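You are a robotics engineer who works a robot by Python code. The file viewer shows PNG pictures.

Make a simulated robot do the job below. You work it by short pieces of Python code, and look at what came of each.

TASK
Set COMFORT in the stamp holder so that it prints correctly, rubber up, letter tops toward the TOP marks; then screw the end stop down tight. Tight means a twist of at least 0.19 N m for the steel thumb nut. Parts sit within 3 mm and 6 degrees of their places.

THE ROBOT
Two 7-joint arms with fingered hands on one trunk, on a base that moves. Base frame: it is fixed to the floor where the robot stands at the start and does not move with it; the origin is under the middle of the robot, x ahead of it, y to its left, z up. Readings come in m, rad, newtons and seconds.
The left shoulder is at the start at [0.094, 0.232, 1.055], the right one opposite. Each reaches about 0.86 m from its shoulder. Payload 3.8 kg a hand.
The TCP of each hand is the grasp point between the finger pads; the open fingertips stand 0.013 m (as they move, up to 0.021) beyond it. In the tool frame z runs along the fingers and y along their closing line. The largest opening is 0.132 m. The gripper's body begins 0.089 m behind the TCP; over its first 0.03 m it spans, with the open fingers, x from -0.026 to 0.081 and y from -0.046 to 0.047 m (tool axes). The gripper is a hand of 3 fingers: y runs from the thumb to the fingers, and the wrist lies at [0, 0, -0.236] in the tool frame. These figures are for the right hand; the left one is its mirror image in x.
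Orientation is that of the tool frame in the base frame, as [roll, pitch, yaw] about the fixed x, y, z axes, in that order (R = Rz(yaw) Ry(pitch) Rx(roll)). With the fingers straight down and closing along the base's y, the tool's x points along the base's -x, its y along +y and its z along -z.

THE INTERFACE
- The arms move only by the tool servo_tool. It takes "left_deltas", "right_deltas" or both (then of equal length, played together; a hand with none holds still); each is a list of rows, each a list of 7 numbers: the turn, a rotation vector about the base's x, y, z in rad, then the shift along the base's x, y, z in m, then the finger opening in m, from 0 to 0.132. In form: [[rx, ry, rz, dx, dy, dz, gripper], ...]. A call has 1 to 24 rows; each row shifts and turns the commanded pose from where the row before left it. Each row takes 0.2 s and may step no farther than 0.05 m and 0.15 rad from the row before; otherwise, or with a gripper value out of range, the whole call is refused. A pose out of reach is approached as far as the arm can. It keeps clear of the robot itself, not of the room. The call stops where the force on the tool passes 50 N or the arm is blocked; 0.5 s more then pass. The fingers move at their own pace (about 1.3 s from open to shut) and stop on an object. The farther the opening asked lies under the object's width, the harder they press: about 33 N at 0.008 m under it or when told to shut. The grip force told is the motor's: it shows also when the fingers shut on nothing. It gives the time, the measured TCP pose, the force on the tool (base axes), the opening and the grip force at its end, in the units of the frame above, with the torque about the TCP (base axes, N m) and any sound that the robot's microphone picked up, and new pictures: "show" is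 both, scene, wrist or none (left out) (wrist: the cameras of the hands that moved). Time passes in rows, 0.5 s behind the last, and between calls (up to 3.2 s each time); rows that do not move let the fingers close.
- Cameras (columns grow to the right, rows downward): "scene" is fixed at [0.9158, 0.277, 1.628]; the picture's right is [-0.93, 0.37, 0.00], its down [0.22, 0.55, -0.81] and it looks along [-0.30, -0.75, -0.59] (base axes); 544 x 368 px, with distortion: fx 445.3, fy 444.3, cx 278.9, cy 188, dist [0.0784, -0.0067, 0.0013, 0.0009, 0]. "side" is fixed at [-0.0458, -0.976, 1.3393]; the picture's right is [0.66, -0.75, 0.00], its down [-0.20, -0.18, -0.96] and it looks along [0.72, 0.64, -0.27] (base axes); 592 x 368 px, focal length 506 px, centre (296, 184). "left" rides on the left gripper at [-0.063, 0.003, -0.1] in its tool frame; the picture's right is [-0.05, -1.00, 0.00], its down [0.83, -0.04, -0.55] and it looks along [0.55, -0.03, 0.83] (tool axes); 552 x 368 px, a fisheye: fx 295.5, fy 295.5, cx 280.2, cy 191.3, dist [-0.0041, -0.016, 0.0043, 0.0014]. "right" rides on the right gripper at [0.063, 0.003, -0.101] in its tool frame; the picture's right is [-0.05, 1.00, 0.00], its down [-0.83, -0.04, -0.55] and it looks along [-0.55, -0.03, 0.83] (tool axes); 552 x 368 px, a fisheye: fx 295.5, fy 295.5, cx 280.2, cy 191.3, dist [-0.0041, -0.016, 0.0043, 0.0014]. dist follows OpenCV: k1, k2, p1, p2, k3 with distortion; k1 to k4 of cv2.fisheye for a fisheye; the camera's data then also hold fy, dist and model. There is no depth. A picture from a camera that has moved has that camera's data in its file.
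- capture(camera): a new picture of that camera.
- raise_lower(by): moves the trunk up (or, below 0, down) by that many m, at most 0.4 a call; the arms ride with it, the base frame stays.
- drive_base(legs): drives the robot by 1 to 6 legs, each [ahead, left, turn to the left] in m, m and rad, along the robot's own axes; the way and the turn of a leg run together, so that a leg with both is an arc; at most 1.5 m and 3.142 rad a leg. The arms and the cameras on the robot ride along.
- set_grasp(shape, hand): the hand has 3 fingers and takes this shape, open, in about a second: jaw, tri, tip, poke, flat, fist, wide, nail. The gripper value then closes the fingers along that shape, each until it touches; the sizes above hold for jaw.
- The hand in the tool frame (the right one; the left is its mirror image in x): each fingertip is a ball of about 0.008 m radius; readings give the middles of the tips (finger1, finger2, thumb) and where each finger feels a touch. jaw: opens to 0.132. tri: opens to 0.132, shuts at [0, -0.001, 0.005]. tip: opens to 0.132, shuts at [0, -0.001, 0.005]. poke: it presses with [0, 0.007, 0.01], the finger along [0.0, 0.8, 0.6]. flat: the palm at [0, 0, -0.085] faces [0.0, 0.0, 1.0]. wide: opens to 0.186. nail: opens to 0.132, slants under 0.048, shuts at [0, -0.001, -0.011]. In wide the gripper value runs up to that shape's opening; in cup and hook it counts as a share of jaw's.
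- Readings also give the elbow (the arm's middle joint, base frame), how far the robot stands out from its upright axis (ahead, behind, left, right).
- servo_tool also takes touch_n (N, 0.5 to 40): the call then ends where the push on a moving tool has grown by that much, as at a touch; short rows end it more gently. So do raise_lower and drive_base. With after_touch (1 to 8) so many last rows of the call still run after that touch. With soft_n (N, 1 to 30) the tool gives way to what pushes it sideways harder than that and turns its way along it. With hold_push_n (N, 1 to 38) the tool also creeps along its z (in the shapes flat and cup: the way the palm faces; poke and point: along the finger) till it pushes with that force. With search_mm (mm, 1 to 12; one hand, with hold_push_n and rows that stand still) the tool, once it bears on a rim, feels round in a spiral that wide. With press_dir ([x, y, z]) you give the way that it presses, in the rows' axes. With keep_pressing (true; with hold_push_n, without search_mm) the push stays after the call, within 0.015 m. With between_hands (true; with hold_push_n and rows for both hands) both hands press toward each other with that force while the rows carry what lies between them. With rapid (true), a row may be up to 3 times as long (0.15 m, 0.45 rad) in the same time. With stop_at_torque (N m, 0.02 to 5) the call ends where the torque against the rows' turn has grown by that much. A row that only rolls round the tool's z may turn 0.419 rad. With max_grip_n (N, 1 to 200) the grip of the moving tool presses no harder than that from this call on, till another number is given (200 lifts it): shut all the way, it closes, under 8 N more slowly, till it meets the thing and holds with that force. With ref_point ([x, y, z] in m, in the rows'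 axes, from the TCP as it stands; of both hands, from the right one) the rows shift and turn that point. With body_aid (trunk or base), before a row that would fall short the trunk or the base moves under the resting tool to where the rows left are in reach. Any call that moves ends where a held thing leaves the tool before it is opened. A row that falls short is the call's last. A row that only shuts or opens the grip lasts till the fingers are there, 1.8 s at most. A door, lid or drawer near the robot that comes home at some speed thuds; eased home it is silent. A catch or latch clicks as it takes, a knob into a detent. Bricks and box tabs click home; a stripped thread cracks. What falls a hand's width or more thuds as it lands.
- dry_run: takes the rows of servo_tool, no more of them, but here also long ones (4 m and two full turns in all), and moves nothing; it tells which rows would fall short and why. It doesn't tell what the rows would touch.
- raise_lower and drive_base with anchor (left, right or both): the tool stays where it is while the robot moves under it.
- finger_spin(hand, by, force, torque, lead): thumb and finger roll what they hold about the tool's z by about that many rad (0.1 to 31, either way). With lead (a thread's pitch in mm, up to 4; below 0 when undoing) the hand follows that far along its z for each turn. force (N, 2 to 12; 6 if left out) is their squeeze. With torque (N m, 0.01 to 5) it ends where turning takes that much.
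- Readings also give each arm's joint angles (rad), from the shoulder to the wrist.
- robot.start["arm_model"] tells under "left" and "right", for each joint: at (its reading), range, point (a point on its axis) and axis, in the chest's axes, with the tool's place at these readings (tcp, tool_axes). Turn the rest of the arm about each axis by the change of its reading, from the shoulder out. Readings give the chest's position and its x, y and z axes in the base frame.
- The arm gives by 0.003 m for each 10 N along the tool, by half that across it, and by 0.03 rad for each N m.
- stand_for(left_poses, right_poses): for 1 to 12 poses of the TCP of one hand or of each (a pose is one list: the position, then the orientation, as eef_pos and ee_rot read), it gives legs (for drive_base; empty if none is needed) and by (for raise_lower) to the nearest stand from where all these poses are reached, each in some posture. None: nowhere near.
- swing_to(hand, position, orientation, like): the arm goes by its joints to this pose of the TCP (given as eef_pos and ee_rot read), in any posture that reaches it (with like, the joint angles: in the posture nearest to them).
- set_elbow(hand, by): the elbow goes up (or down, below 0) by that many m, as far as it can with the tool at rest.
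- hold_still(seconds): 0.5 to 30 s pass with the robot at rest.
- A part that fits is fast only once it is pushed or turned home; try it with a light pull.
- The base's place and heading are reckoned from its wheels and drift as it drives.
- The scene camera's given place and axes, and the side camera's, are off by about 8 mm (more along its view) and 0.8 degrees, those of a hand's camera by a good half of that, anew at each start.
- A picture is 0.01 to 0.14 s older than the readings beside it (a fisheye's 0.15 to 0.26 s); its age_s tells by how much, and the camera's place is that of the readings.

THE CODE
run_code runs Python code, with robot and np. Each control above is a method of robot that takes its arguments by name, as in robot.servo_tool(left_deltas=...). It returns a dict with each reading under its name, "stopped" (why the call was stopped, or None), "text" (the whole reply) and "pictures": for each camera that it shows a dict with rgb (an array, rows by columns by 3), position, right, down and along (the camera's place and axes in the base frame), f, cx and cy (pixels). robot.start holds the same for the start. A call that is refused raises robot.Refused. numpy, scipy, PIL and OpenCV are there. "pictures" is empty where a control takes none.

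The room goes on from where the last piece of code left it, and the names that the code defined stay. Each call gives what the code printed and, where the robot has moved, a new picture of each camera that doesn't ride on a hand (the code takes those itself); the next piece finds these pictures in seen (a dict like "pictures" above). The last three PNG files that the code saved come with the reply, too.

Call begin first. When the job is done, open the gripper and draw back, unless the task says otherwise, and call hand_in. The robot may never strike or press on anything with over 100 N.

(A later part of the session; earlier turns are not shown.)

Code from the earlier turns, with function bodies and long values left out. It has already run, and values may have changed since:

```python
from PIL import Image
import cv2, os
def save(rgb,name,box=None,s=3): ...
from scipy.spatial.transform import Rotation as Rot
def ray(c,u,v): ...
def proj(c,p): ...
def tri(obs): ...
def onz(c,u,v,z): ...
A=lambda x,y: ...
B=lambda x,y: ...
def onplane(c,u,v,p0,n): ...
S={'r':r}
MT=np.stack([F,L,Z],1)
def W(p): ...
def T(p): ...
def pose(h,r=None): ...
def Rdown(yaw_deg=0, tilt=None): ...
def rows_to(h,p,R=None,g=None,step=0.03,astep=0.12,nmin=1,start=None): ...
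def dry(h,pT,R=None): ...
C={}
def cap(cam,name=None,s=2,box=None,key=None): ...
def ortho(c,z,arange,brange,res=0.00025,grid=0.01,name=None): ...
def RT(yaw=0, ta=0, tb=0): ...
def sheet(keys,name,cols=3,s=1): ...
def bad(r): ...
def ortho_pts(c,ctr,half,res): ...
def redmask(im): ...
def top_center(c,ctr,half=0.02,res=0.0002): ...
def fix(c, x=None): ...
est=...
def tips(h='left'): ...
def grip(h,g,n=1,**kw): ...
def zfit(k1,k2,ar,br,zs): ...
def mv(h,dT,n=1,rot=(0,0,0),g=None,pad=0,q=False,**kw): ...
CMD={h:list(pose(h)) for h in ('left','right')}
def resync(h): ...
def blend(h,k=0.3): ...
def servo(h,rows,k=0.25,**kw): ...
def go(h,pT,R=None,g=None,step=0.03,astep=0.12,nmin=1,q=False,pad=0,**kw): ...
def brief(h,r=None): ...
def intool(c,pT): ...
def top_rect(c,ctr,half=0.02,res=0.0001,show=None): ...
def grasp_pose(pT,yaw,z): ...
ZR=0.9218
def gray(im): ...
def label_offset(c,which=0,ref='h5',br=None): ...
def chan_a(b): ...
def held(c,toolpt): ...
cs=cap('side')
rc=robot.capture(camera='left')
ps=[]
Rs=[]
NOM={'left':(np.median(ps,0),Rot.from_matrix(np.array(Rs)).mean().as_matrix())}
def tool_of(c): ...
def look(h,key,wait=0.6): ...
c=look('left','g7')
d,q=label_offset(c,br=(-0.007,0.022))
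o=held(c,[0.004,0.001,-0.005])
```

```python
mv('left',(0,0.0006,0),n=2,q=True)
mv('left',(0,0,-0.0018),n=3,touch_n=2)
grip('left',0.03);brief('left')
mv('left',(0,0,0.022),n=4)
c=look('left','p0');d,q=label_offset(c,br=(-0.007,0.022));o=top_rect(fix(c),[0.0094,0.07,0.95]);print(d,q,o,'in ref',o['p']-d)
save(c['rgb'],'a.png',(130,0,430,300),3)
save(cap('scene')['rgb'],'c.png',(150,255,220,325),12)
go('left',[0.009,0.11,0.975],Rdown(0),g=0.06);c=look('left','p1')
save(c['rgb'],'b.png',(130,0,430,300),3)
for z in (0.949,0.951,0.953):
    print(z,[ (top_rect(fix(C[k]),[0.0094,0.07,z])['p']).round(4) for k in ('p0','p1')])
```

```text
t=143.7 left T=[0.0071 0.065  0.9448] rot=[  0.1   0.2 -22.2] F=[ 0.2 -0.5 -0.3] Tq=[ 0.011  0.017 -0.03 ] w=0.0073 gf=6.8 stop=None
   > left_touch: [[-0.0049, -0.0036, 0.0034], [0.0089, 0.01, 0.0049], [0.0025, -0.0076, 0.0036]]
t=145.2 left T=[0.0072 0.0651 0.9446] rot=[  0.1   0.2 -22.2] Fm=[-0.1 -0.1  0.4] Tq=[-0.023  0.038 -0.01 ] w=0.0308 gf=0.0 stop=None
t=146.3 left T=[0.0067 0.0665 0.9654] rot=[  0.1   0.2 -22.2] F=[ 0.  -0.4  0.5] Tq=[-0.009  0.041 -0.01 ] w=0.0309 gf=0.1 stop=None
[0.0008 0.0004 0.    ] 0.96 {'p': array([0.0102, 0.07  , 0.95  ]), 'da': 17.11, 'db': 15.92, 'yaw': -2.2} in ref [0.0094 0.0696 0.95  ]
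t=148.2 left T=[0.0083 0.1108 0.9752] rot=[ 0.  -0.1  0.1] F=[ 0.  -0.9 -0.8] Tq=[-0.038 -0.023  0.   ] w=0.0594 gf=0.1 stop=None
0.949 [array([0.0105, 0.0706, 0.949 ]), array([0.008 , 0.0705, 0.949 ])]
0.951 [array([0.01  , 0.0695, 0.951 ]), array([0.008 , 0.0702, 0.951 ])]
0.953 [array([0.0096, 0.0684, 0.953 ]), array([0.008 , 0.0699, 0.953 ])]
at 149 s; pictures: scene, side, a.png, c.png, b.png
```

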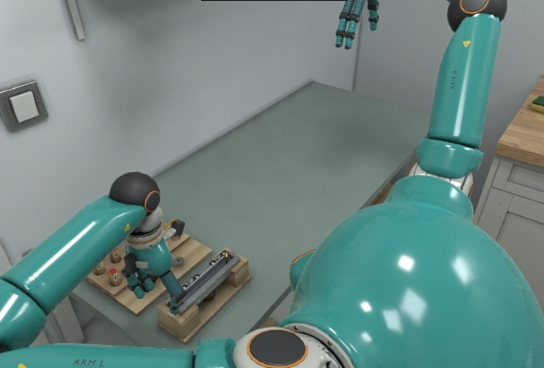

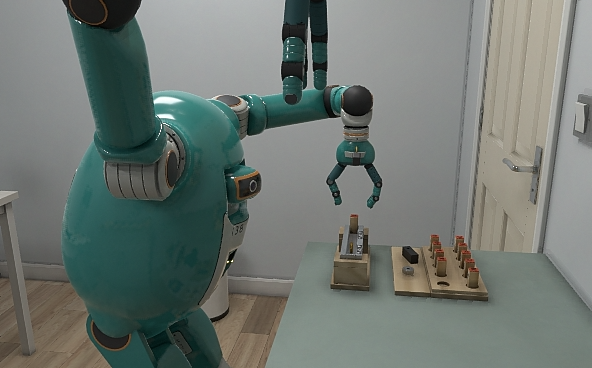

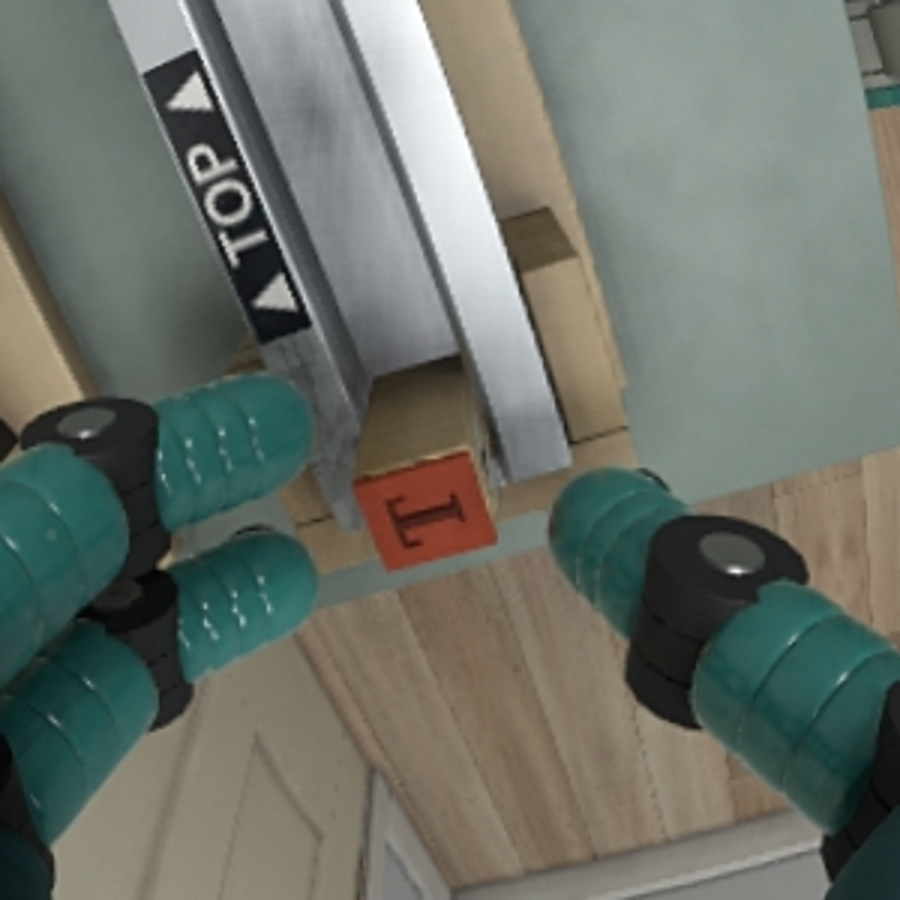

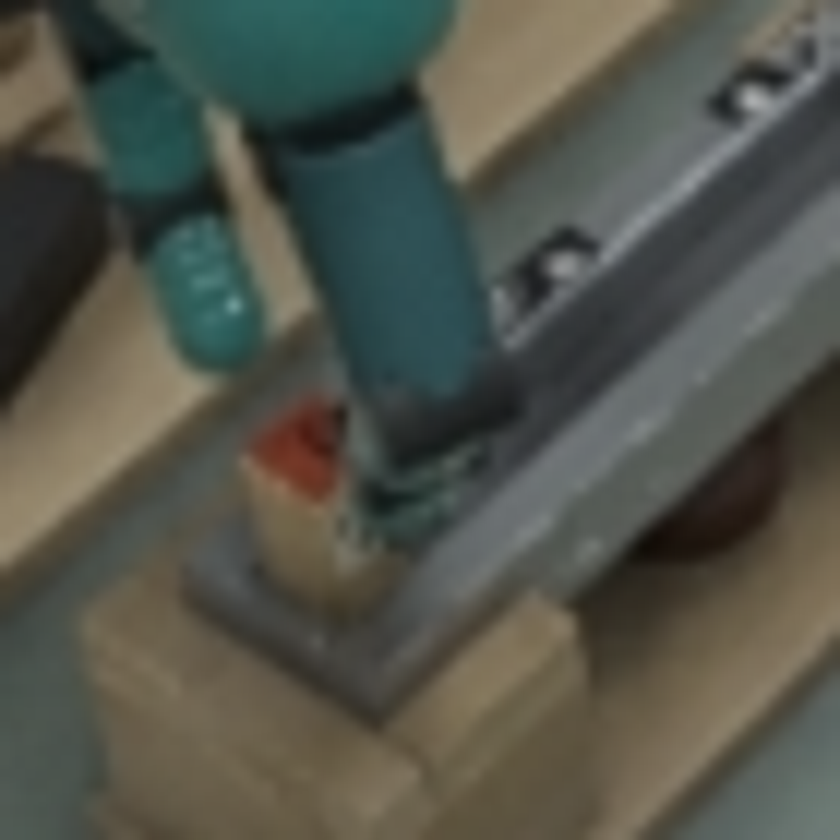

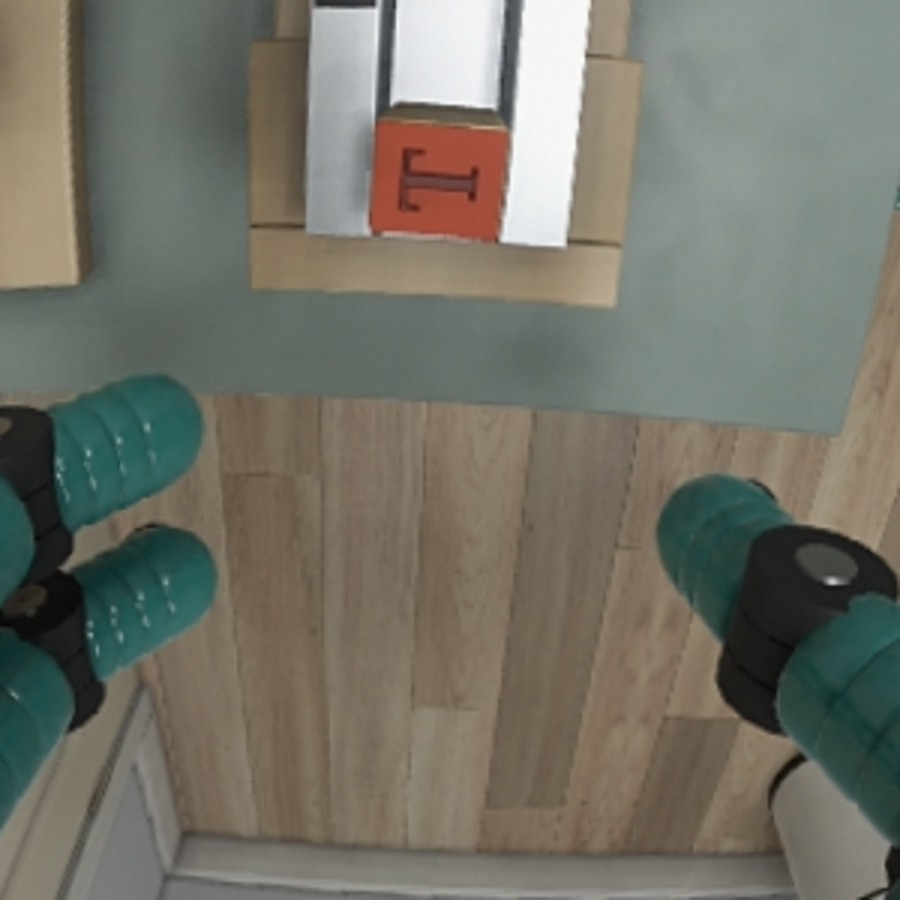

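```python
def label_off(c):
    best=[]
    res=0.0001;m=0.004;ar=(0.0205,0.0315)
    for sh in (np.array([0,0.]),np.array([-0.0007,-0.0836])):
        for br in [(-0.007,0.018),(0.008,0.033),(0.022,0.047)]:
            t=gray(ortho(fix(C['h5']),ZR,ar,br,res,0))
            im=ortho(fix(c),ZR,(ar[0]-m+sh[0],ar[1]+m+sh[0]),(br[0]-m+sh[1],br[1]+m+sh[1]),res,0)
            if (im.sum(2)==0).mean()>0.02: continue
            s=cv2.matchTemplate(gray(im),t,cv2.TM_CCOEFF_NORMED);_,mx,_,(x,y)=cv2.minMaxLoc(s)
            best.append((mx,m-y*res,m-x*res))
    best=np.array(best);good=best[best[:,0]>max(0.8,best[:,0].max()-0.05)]
    if len(good)==0: return None,round(best[:,0].max(),2)
    return np.array([good[:,1].mean(),good[:,2].mean(),0]),round(good[:,0].mean(),2)
def short(o): return f"p={o['p']} size={o['da']},{o['db']} yaw={o['yaw']}"+(f" tool={o['tool']}" if 'tool' in o else '')
def pick(n):
    e=est[n]
    p=T(CMD['left'][0])
    if p[2]<0.98: go('left',[p[0],p[1],0.985],q=True)
    p,R=grasp_pose(e,-0.3,0.985)
    r=go('left',p,R,g=0.028,q=True);assert not bad(r)
    p[2]=0.924;r=go('left',p,R,step=0.02,q=True);assert not bad(r)
    c=look('left','a0');o=top_rect(fix(c),[e[0],e[1],0.9045]);o['tool']=intool(c,o['p']);print('hover',short(o))
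    assert 15<o['db']<18 and 16<o['da']<19 and abs(o['yaw'])<5
    d=c['tool'][1]@(o['tool']-np.array([0.0057,0.0008,-0.0045]))
    dT=MT.T@d;print('step',dT);assert np.hypot(*dT[:2])<0.004
    mv('left',(dT[0],dT[1],-0.004),n=1,q=True)
    r=mv('left',(0,0,dT[2]+0.004),n=4,touch_n=3,q=True);assert not bad(r)
    grip('left',0.0,max_grip_n=7)
    c=look('left','a1',1.2);brief('left');o=held(c,[0.0057,0.001,-0.0045]);print('gripped',short(o))
    save(c['rgb'],'a.png',(130,60,430,300),2)
    assert 16<o['da']<19 and abs(o['yaw'])<6 and S['r']['left_grip_force']>4
    mv('left',(0,0,0.02),n=3,q=True);r=mv('left',(0,0,0.08),n=4,q=True);assert not bad(r)
def hover(bt):
    p,R=grasp_pose([chan_a(bt),bt-0.0045],-0.5,1.0)
    r=go('left',p,R,step=0.025,q=True);assert not bad(r)
    c=look('left','a2');d,q=label_off(c);o=held(c,[0.0055,0.001,-0.0045]);print('over holder',short(o),'label',d,q,'ref',o['p']-d)
    save(c['rgb'],'b.png',(130,0,430,300),2)
    save(cap('scene')['rgb'],'c.png',(150,235,240,325),8)
    return o['p']-d,o
pick('R');pr,o=hover(0.054)
```

```text
hover p=[ 0.194  -0.0505  0.9045] size=17.56,15.94 yaw=-0.38 tool=[0.0071 0.0008 0.0193]
step [ 0.0006  0.0012 -0.0238]
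t=157.7 left T=[ 0.1925 -0.0557  0.9004] rot=[ -0.1  -0.2 -22.4] Fm=[-0.   0.1 -0.1] Tq=[0.014 0.003 0.02 ] w=0.008 gf=6.2 stop=None
   > left_touch: [-, [0.0092, 0.0096, 0.0058], [0.0028, -0.0075, 0.0047]]
gripped p=[ 0.1951 -0.0497  0.9051] size=17.52,17.18 yaw=2.54 tool=[ 0.0055  0.002  -0.0045]
over holder p=[0.0106 0.0469 1.0046] size=17.5,16.1 yaw=0.0 tool=[ 0.0053  0.0019 -0.0045] label [-0.0003  0.0003  0.    ] 0.96 ref [0.0109 0.0465 1.0046]
at 163 s; pictures: scene, side, a.png, b.png, c.png
```

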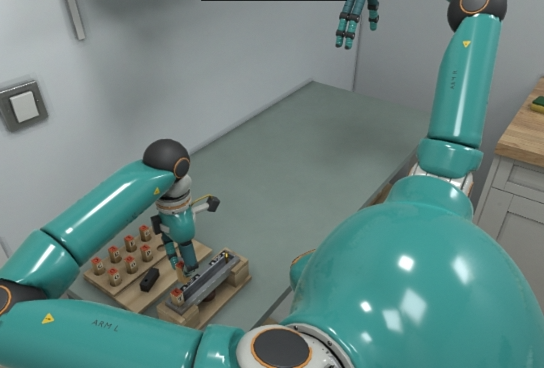

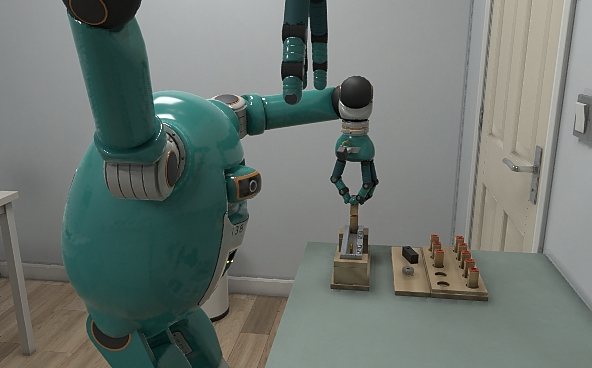

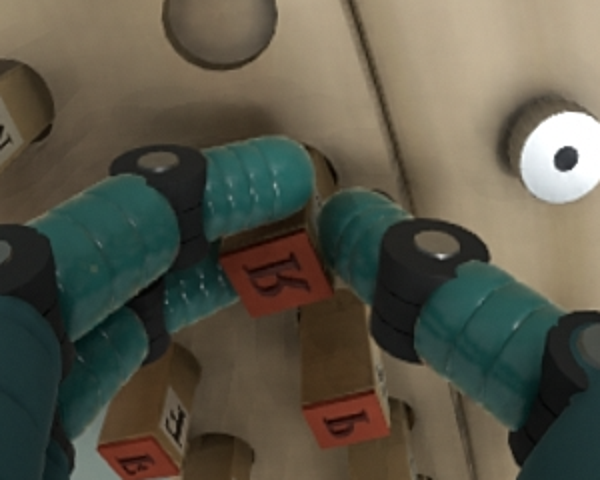

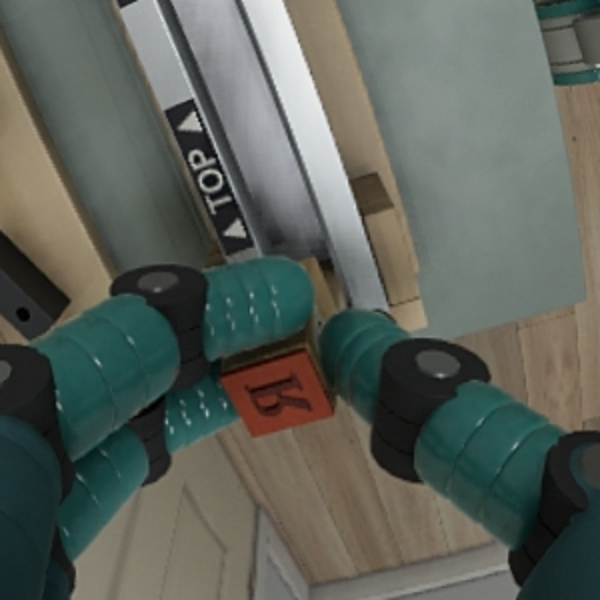

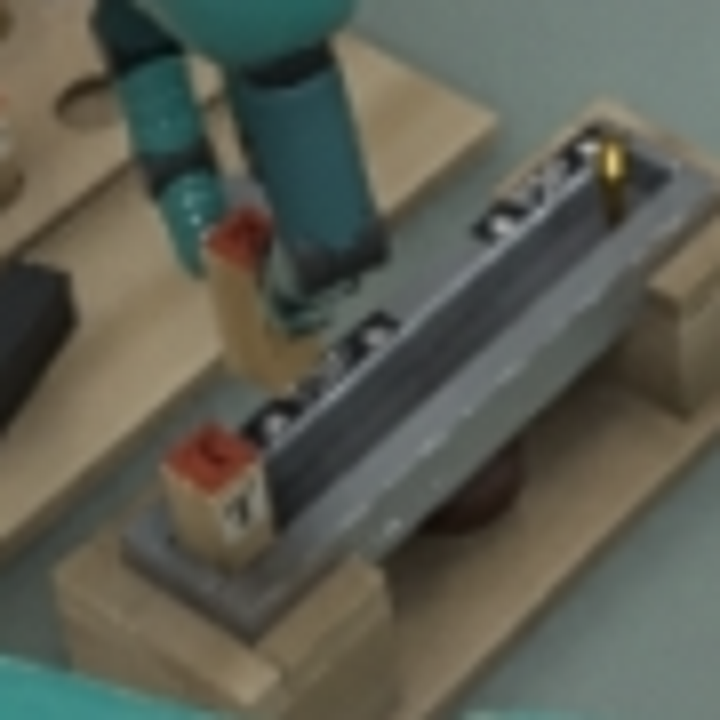

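```python
def overlay(c,boxes,name,crop=(200,80,380,260),s=5,pts=()):
    cf=fix(c) if 'hand' in c else c
    big=np.array(Image.fromarray(np.asarray(c['rgb']).astype(np.uint8)).crop(crop).resize(((crop[2]-crop[0])*s,(crop[3]-crop[1])*s),Image.BICUBIC))
    def P2(p): 
        uv=(proj(cf,W(p))[0]+0.5-np.array(crop[:2]))*s-0.5;return (int(uv[0]*16),int(uv[1]*16))
    for (p,da,db,h,yaw) in boxes:
        Rz=Rot.from_euler('z',yaw,degrees=True).as_matrix()
        cs=[np.array(p)+Rz@np.array([sa*da/2,sb*db/2,0]) for sa,sb in[(1,1),(1,-1),(-1,-1),(-1,1)]]
        for i in range(4):
            for a,b,col in[(cs[i],cs[(i+1)%4],(255,255,0)),(cs[i],cs[i]-[0,0,h],(0,255,255)),(cs[i]-[0,0,h],cs[(i+1)%4]-[0,0,h],(255,0,255))]:
                cv2.line(big,P2(a),P2(b),col,1,cv2.LINE_AA,4)
    for p in pts: cv2.circle(big,P2(p),48,(0,255,0),1,cv2.LINE_AA,4)
    Image.fromarray(big).save(name)
overlay(C['a2'],[(o['p'],0.0175,0.016,0.042,0)],'a.png')
overlay(C['p0'],[([0.0102,0.07,0.95],0.0175,0.016,0.042,-2)],'b.png')
save(cap('side')['rgb'],'c.png',(320,175,390,255),12)
```

```text
at 163 s; pictures: a.png, b.png, c.png
```

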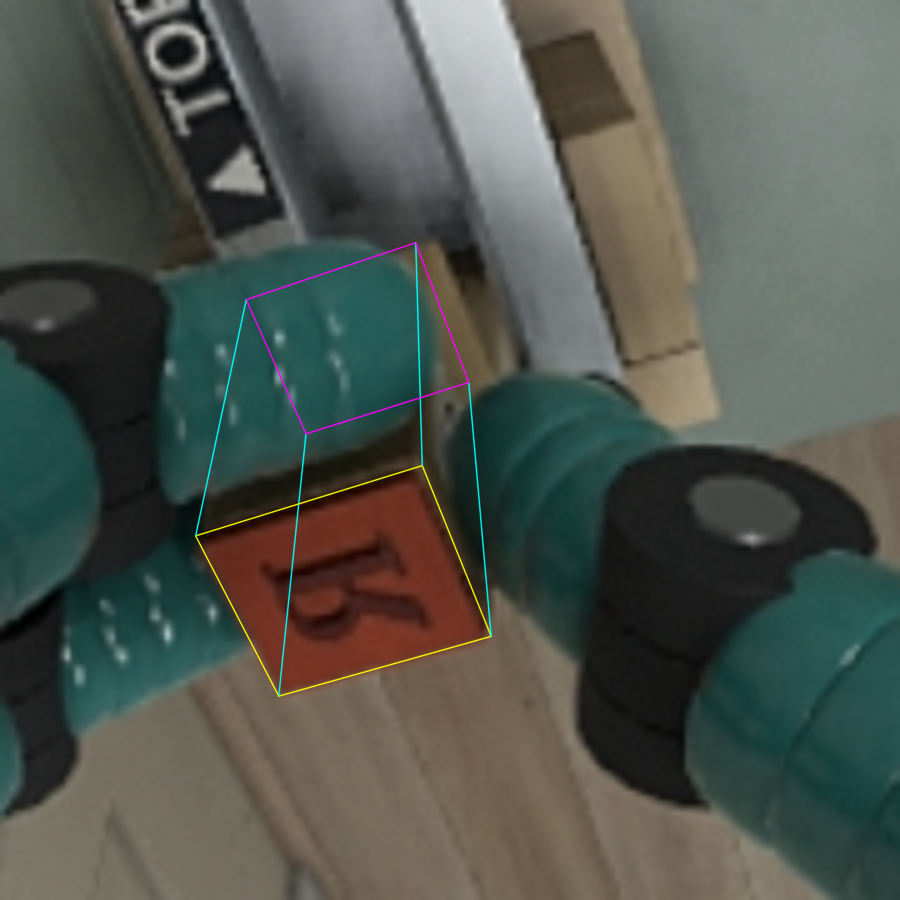

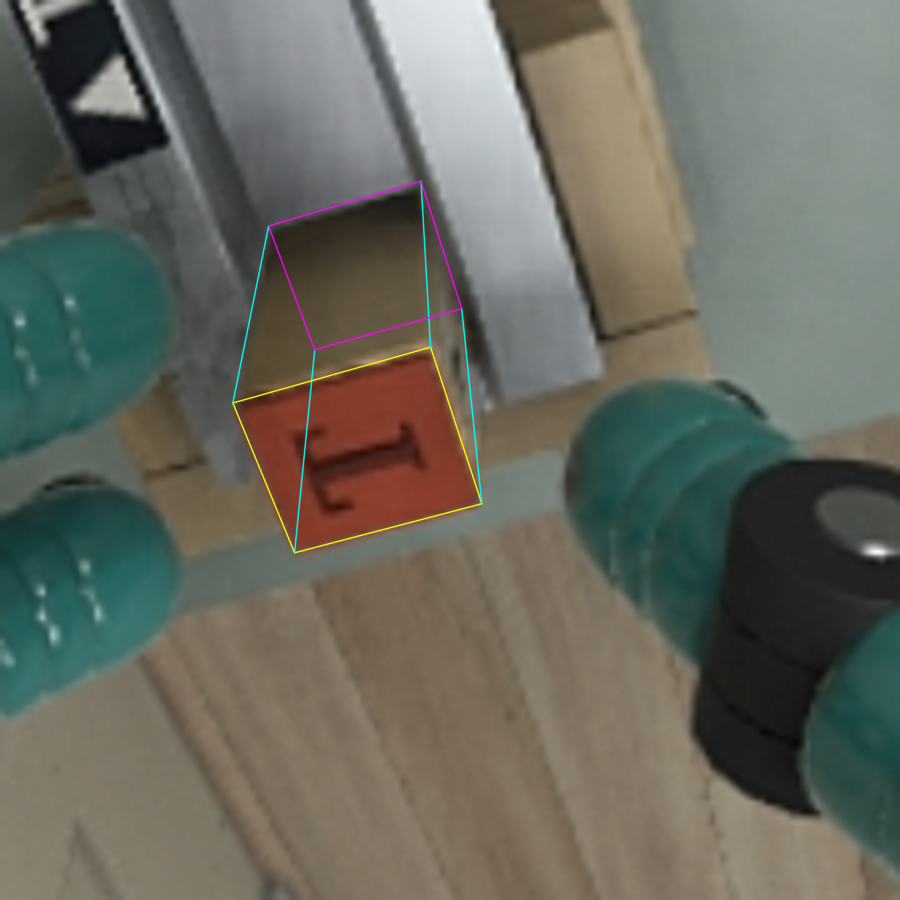

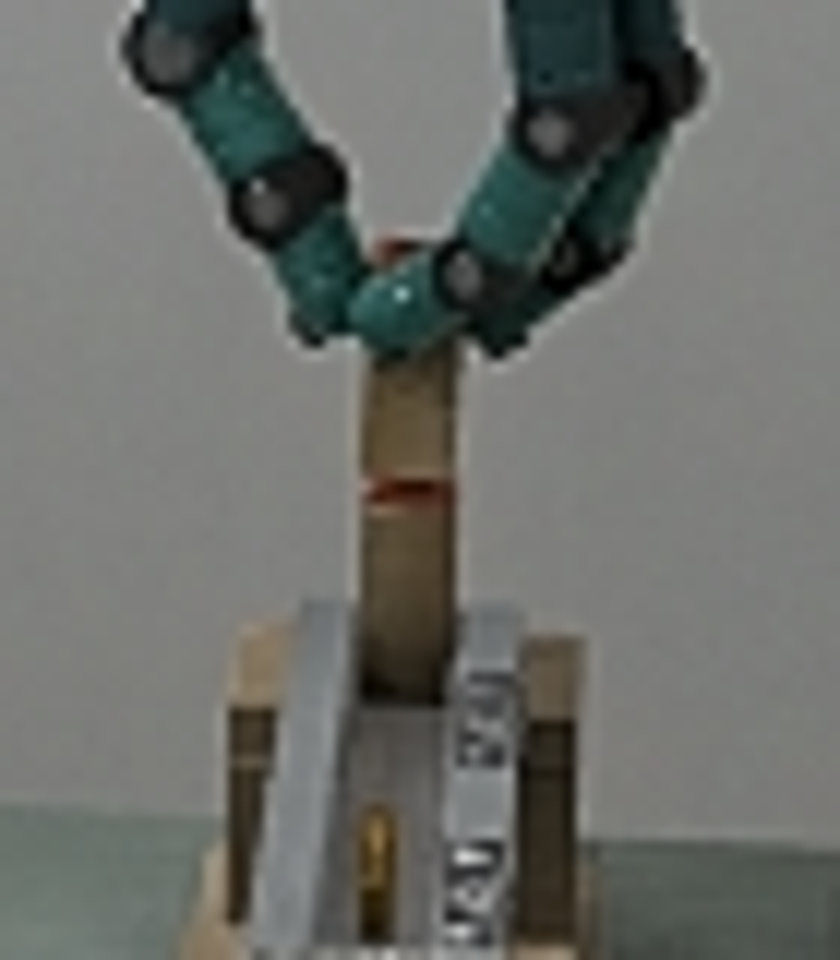

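```python
def measure(key,zt=-0.0045):
    c=look('left',key);d,q=label_off(c);o=held(c,[0.0055,0.0015,zt]);pr=o['p']-d
    print(key,short(o),'label',d,q,'ref',pr);return pr,o,c
def lower(bt,pr,rot=(0,0,0)):
    mv('left',(chan_a(bt)-pr[0],bt-0.004-pr[1],-0.004),n=1,rot=rot,q=True)
    r=mv('left',(0,0,0.9705-pr[2]+0.004),n=5,touch_n=2.5,q=True);assert not bad(r)
    pr,o,c=measure('a3')
    overlay(c,[(o['p'],0.0175,0.016,0.042,0)],'a.png',s=4)
    return pr
def insert(bt,pr):
    mv('left',(chan_a(bt)-pr[0],0,-0.002),n=1,q=True)
    r=mv('left',(0,0,-0.020),n=16,touch_n=2.5,q=True);brief('left')
    pr,o,c=measure('a4')
    overlay(c,[(o['p'],0.0175,0.016,0.042,0)],'a.png',s=4)
    assert pr[2]<0.9525
    return pr
def slide(bt,pr,over=0.0008):
    mv('left',(0,0,0.0008),n=1,q=True)
    mv('left',(0,bt-pr[1]+over,0),n=7,touch_n=2.5)
    pr,o,c=measure('a5')
    mv('left',(0,0,-0.0015),n=3,touch_n=2,q=True)
    grip('left',0.03)
    mv('left',(0,0,0.024),n=4,q=True)
    c=look('left','a6');d,q=label_off(c)
    ortho(fix(c),0.95,(-0.01,0.03),(-0.05,0.09),0.000125,name='b.png')
    print('label',d,q)
    save(cap('scene')['rgb'],'c.png',(150,235,240,325),8)
pr=lower(0.054,pr,rot=(0,-2,0))
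```

```text
a3 p=[0.0081 0.0523 0.97  ] size=20.24,20.18 yaw=1.08 tool=[ 0.0066 -0.0001 -0.0045] label [0.0005 0.0003 0.    ] 0.93 ref [0.0076 0.052  0.97  ]
at 165 s; pictures: scene, side, a.png
```

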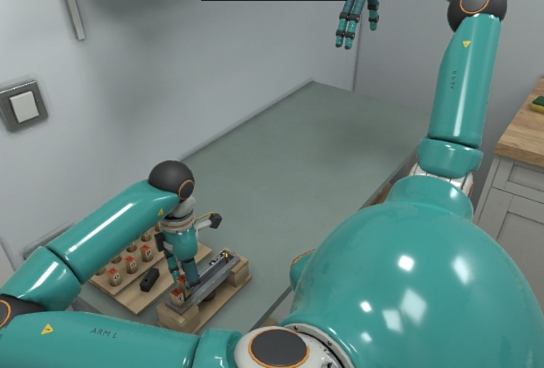

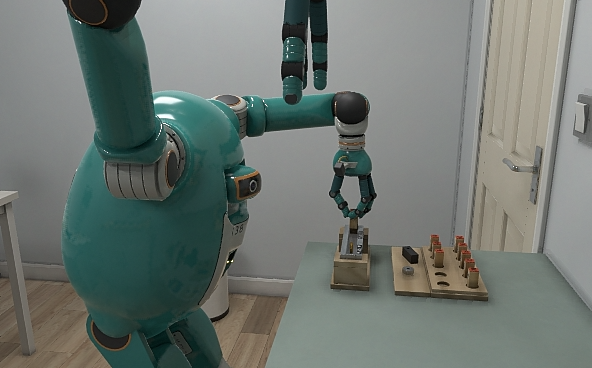

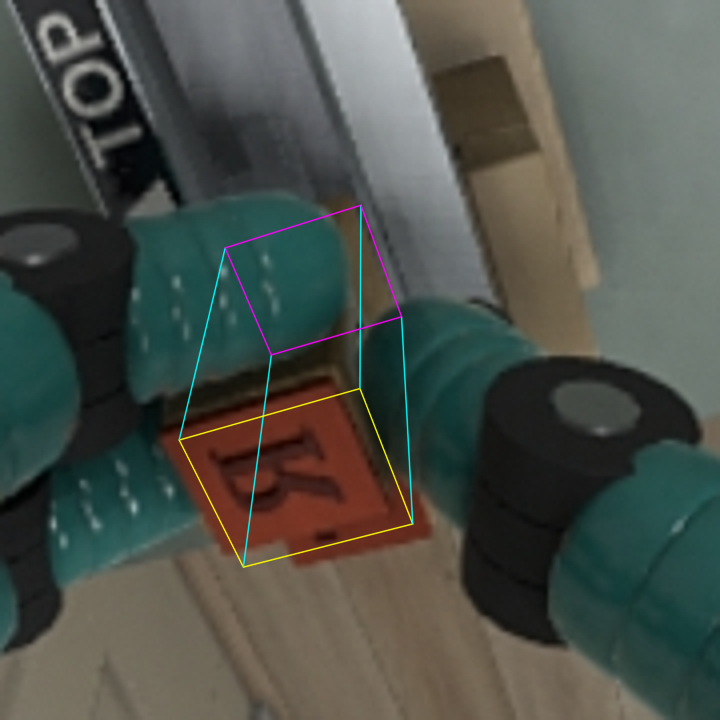

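```python
HREF={}
def sethref(key):
    c=C[key];o=held(c,[0.0055,0.0015,-0.0045]);HREF.update(c=c,tool=o['tool'],uv=proj(fix(c),W(o['p']))[0])
def measure(key):
    c=look('left',key);d,q=label_off(c)
    u,v=np.round(HREF['uv']).astype(int);s=4
    up=lambda im:cv2.resize(gray(np.ascontiguousarray(im).astype(np.uint8)),None,fx=s,fy=s,interpolation=cv2.INTER_CUBIC)
    t=up(HREF['c']['rgb'][v-13:v+14,u-17:u+18]);im=up(c['rgb'][v-23:v+24,u-27:u+28])
    _,mx,_,(x,y)=cv2.minMaxLoc(cv2.matchTemplate(im,t,cv2.TM_CCOEFF_NORMED));sh=np.array([x/s-10,y/s-10])
    p0=c['tool'][0]+c['tool'][1]@HREF['tool']
    pt=T(onz(fix(c),*(HREF['uv']+sh),p0[2]));pr=pt-d
    print(key,'shift px',sh,round(mx,2),'label',d,q,'ref',pr);return pr,dict(p=pt),c
sethref('a2')
pr,o,c=measure('a3')
pr=insert(0.054,pr)
```

```text
a3 shift px [0. 0.] 0.99 label [0.0004 0.0003 0.    ] 0.93 ref [0.0092 0.0499 0.9702]
t=170.0 left T=[0.0066 0.0475 0.9465] rot=[  0.3  -2.  -22.8] F=[0.5 0.5 2.5] Tq=[ 0.014 -0.033 -0.01 ] w=0.0085 gf=6.9 stop=None
   > left_touch: [-, [0.0091, 0.0074, 0.0048], [0.0031, -0.0086, 0.0039]]
a4 shift px [2.75 0.25] 0.97 label [-0.0003  0.0021  0.    ] 0.93 ref [0.008  0.0506 0.9507]
at 171 s; pictures: scene, side, a.png
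```

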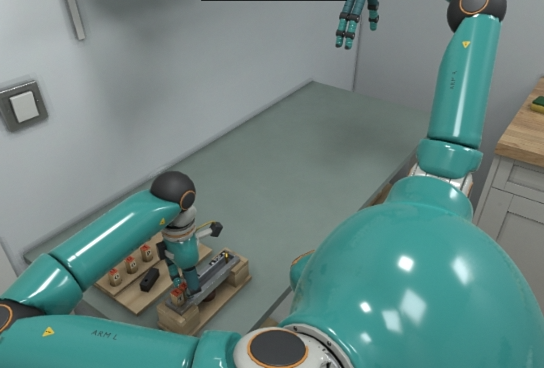

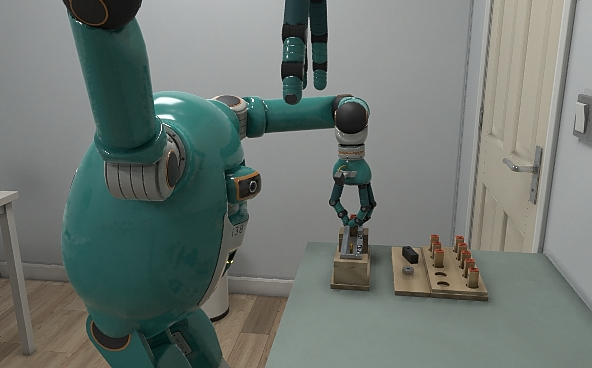

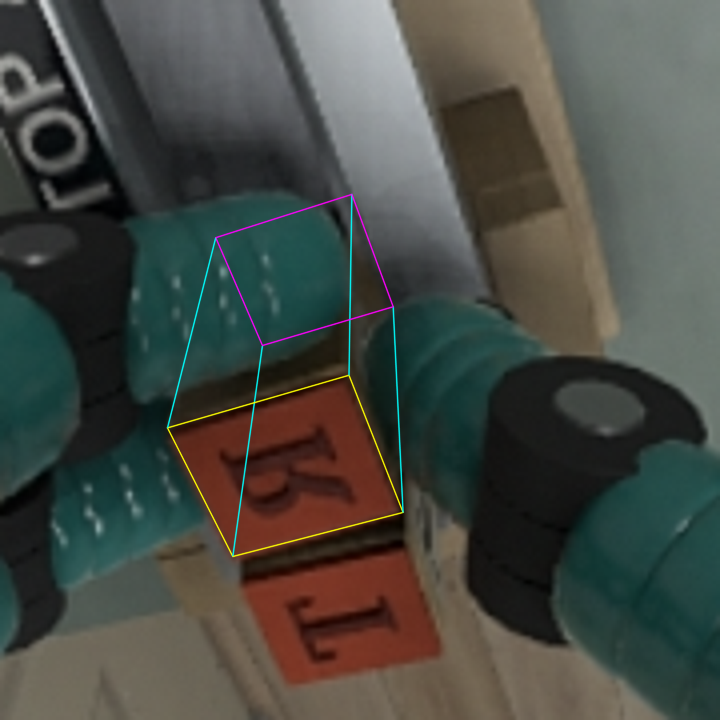

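```python
slide(0.054,pr,over=0.0005)
save(C['a6']['rgb'],'a.png',(180,40,400,260),4)
```

```text
t=172.6 left T=[0.0049 0.0502 0.946 ] rot=[  0.2  -2.  -22.8] F=[-0.4 -0.7 -0.2] Tq=[-0.039  0.013  0.   ] w=0.0076 gf=7.0 stop=None
   > left_touch: [-, [0.0085, 0.0086, 0.0064], [0.0028, -0.0076, 0.004]]
a5 shift px [2.5  0.25] 0.96 label [0.0014 0.0004 0.    ] 0.94 ref [0.0084 0.0546 0.9496]
t=174.7 left T=[0.0053 0.05   0.9456] rot=[  0.2  -2.  -22.8] F=[-0.6 -0.4  1.2] Tq=[-0.025  0.016 -0.02 ] w=0.0076 gf=6.8 stop=stopped in row 3 (left hand): the force on the tool changed by as much as was asked; the commanded pose now lies on the row's line, as far along as the tool got
   > left_touch: [-, [0.009, 0.0089, 0.0048], [0.0037, -0.0076, 0.0038]]
   > stopped in row 3 (left hand): the force on the tool changed by as much as was asked; the commanded pose now lies on the row's line, as far along as the tool got
label [-0.0003  0.0017  0.    ] 0.94
at 178 s; pictures: scene, side, b.png, c.png, a.png
```

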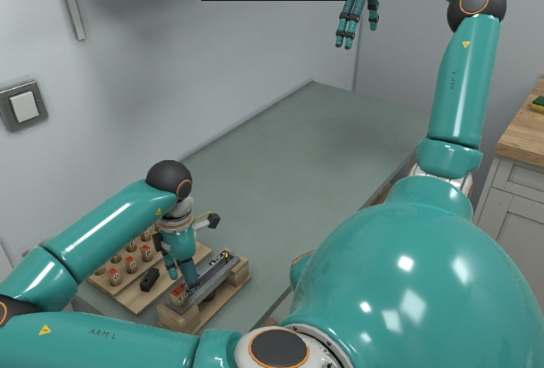

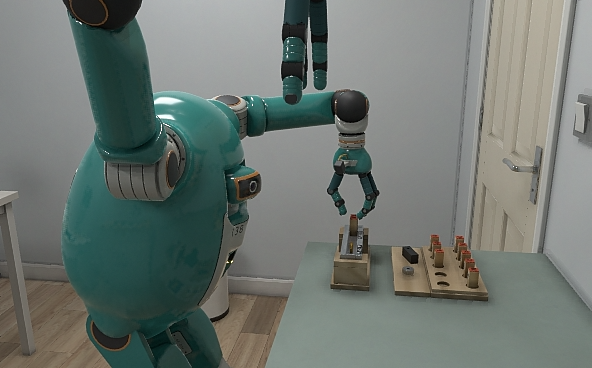

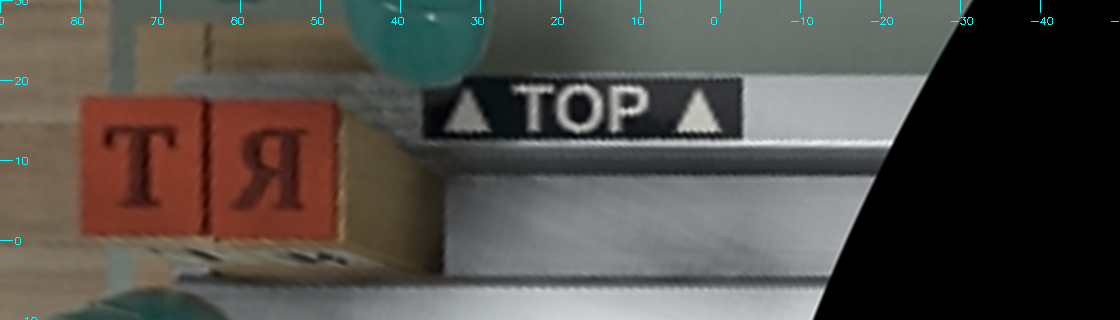

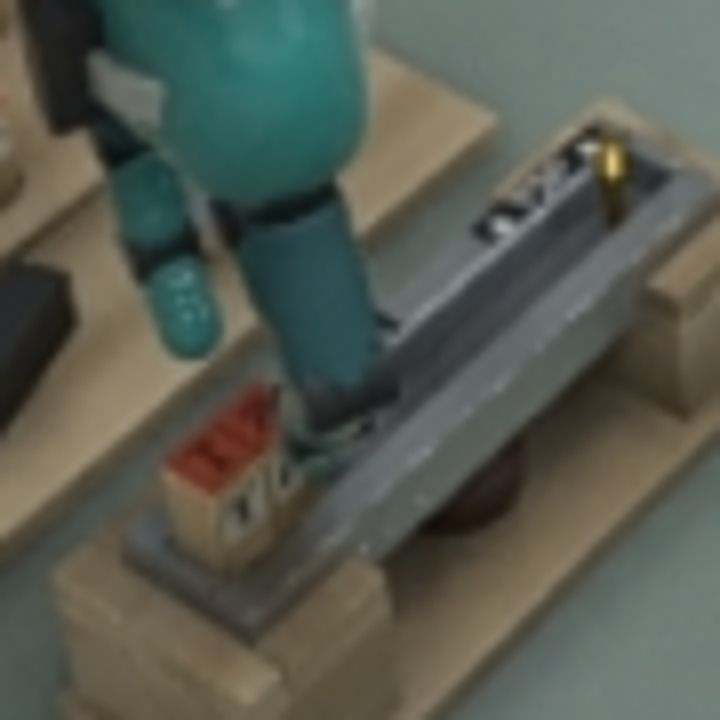

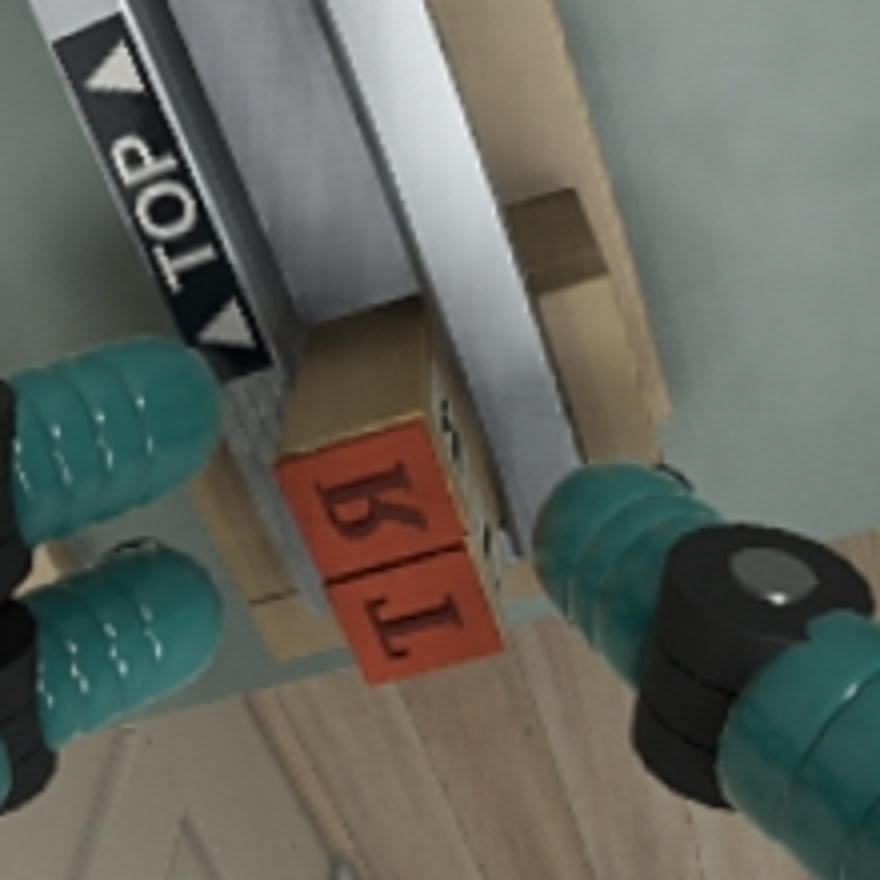

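```python
def pick(n):
    e=est[n]
    p=T(CMD['left'][0])
    if p[2]<0.98: go('left',[p[0],p[1],0.985],q=True)
    p,R=grasp_pose(e,-0.3,0.985)
    r=go('left',p,R,g=0.028,q=True);assert not bad(r)
    p[2]=0.924;r=go('left',p,R,step=0.02,q=True);assert not bad(r)
    c=look('left','a0');o=top_rect(fix(c),[e[0],e[1],0.9045]);o['tool']=intool(c,o['p']);print('hover',short(o))
    assert 15<o['db']<18 and 16<o['da']<19 and abs(o['yaw'])<5
    d=c['tool'][1]@(o['tool']-np.array([0.0055,0.0016,-0.0045]))
    dT=MT.T@d;print('step',dT);assert np.hypot(*dT[:2])<0.004
    mv('left',(dT[0],dT[1],-0.004),n=1,q=True)
    r=mv('left',(0,0,dT[2]+0.004),n=4,touch_n=3,q=True);assert not bad(r)
    c=look('left','a1',0.5);o0=held(c,[0.0057,0.001,-0.0045]);print('before',short(o0))
    grip('left',0.0,max_grip_n=7)
    c=look('left','a1',1.2);brief('left');o=held(c,[0.0057,0.001,-0.0045]);print('gripped',short(o))
    save(c['rgb'],'a.png',(130,60,430,300),2)
    assert 16<o['da']<19 and abs(o['yaw'])<6 and S['r']['left_grip_force']>4
    mv('left',(0,0,0.02),n=3,q=True);r=mv('left',(0,0,0.08),n=4,q=True);assert not bad(r)
def hover(bt):
    p,R=grasp_pose([chan_a(bt)-0.001,bt-0.004],-0.5,1.0)
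    r=go('left',p,R,step=0.025,q=True);assert not bad(r)
    c=look('left','a2');d,q=label_off(c);o=held(c,[0.0055,0.001,-0.0045]);print('over holder',short(o),'label',d,q,'ref',o['p']-d)
    sethref('a2')
    overlay(c,[(o['p'],0.0175,0.016,0.042,0)],'b.png',s=4)
    save(cap('scene')['rgb'],'c.png',(150,235,240,325),8)
    return o['p']-d,o
pick('O2');pr,o=hover(0.038)
```

```text
hover p=[0.1969 0.0382 0.9045] size=17.4,16.2 yaw=0.0 tool=[0.0067 0.0008 0.0196]
step [-0.0003  0.0014 -0.0241]
before p=[0.1965 0.0381 0.9054] size=17.7,16.8 yaw=0.0 tool=[ 0.0053  0.002  -0.0045]
t=186.5 left T=[0.1926 0.0327 0.9006] rot=[ -0.1   0.  -22.1] Fm=[0.  0.1 0.2] Tq=[0.028 0.006 0.01 ] w=0.0094 gf=6.7 stop=None
   > left_touch: [[-0.0048, 0.0007, 0.0027], [0.0091, 0.0111, 0.0044], [0.0028, -0.0064, 0.0041]]
gripped p=[0.1982 0.038  0.9055] size=18.1,16.72 yaw=-1.27 tool=[ 0.0059  0.0036 -0.0045]
over holder p=[0.0105 0.0331 1.0055] size=17.58,16.3 yaw=1.23 tool=[ 0.0052  0.0027 -0.0045] label [-0.0002  0.0009  0.    ] 0.95 ref [0.0107 0.0322 1.0055]
at 191 s; pictures: scene, side, a.png, b.png, c.png
```

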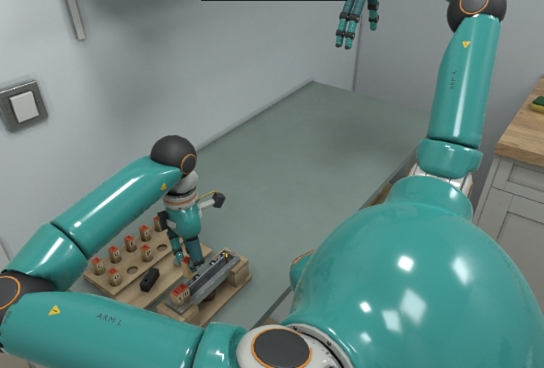

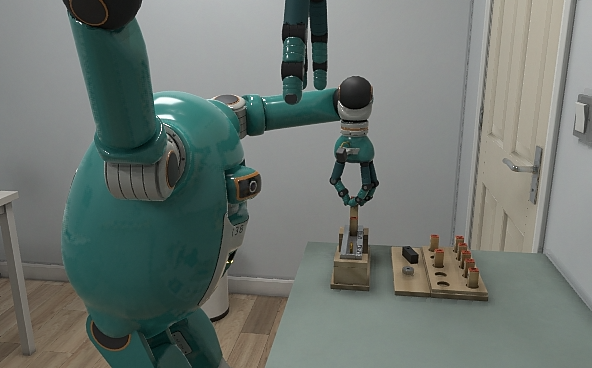

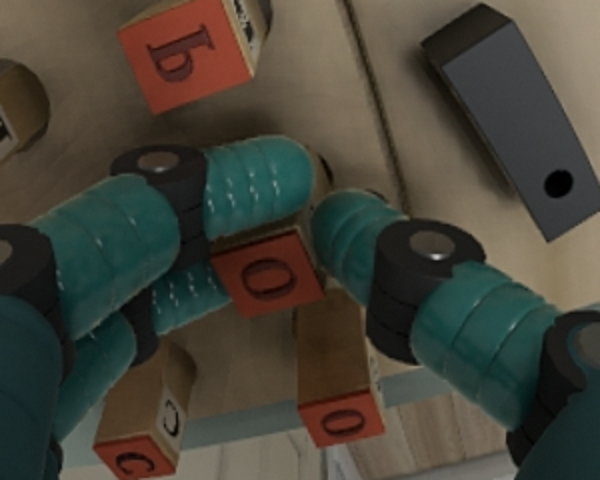

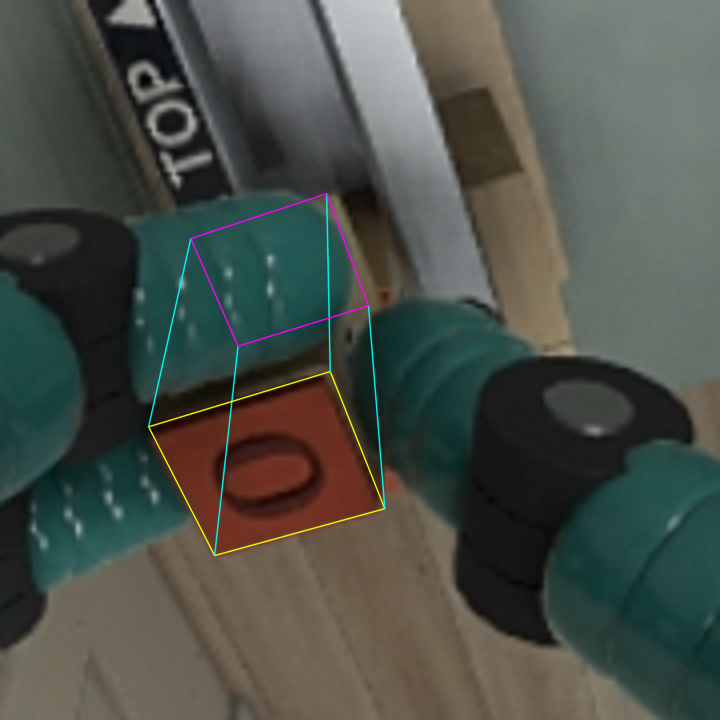

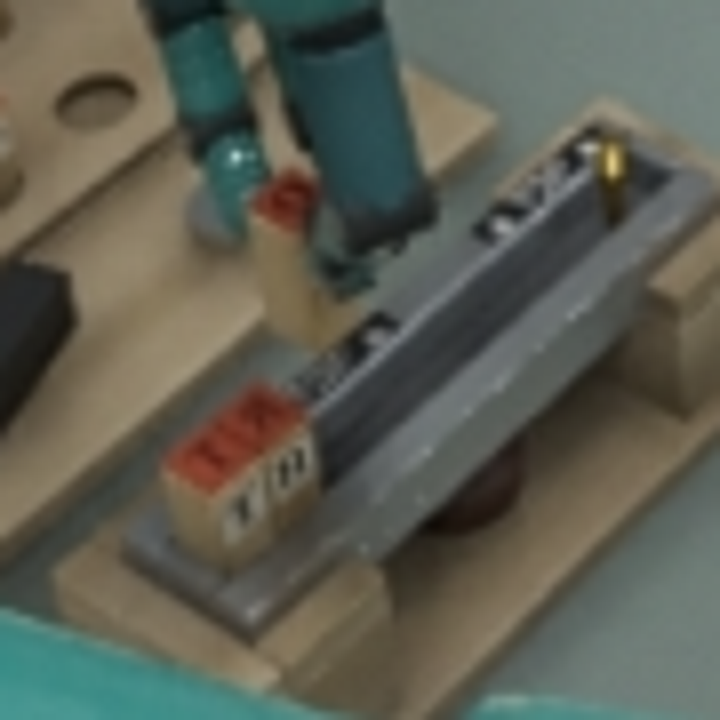

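```python
pr=lower(0.038,pr,rot=(0,-1,-1.2))
assert abs(pr[1]-0.034)<0.0015
pr=insert(0.038,pr)
slide(0.038,pr,over=0.0005)
```

```text
a3 shift px [-0.75 -0.5 ] 0.97 label [-0.0015  0.0016  0.    ] 0.84 ref [0.0086 0.0329 0.9705]
t=198.3 left T=[0.0047 0.0298 0.9443] rot=[  0.5  -1.  -23.7] F=[ 0.4 -0.3  2.2] Tq=[0. 0. 0.] w=0.0079 gf=6.6 stop=None
   > left_touch: [[-0.0049, 0.0005, 0.0031], [0.0092, 0.0108, 0.0051], [0.0036, -0.0068, 0.0037]]
Traceback (most recent call last):
  File "code35", line 4, in <module>
    pr=insert(0.038,pr)
  File "code31", line 14, in insert
    pr,o,c=measure('a4')
           ~~~~~~~^^^^^^
  File "code32", line 12, in measure
    pt=T(onz(fix(c),*(HREF['uv']+sh),p0[2]));pr=pt-d
                                                ~~^~
TypeError: unsupported operand type(s) for -: 'float' and 'NoneType'
at 199 s; pictures: scene, side, a.png
```

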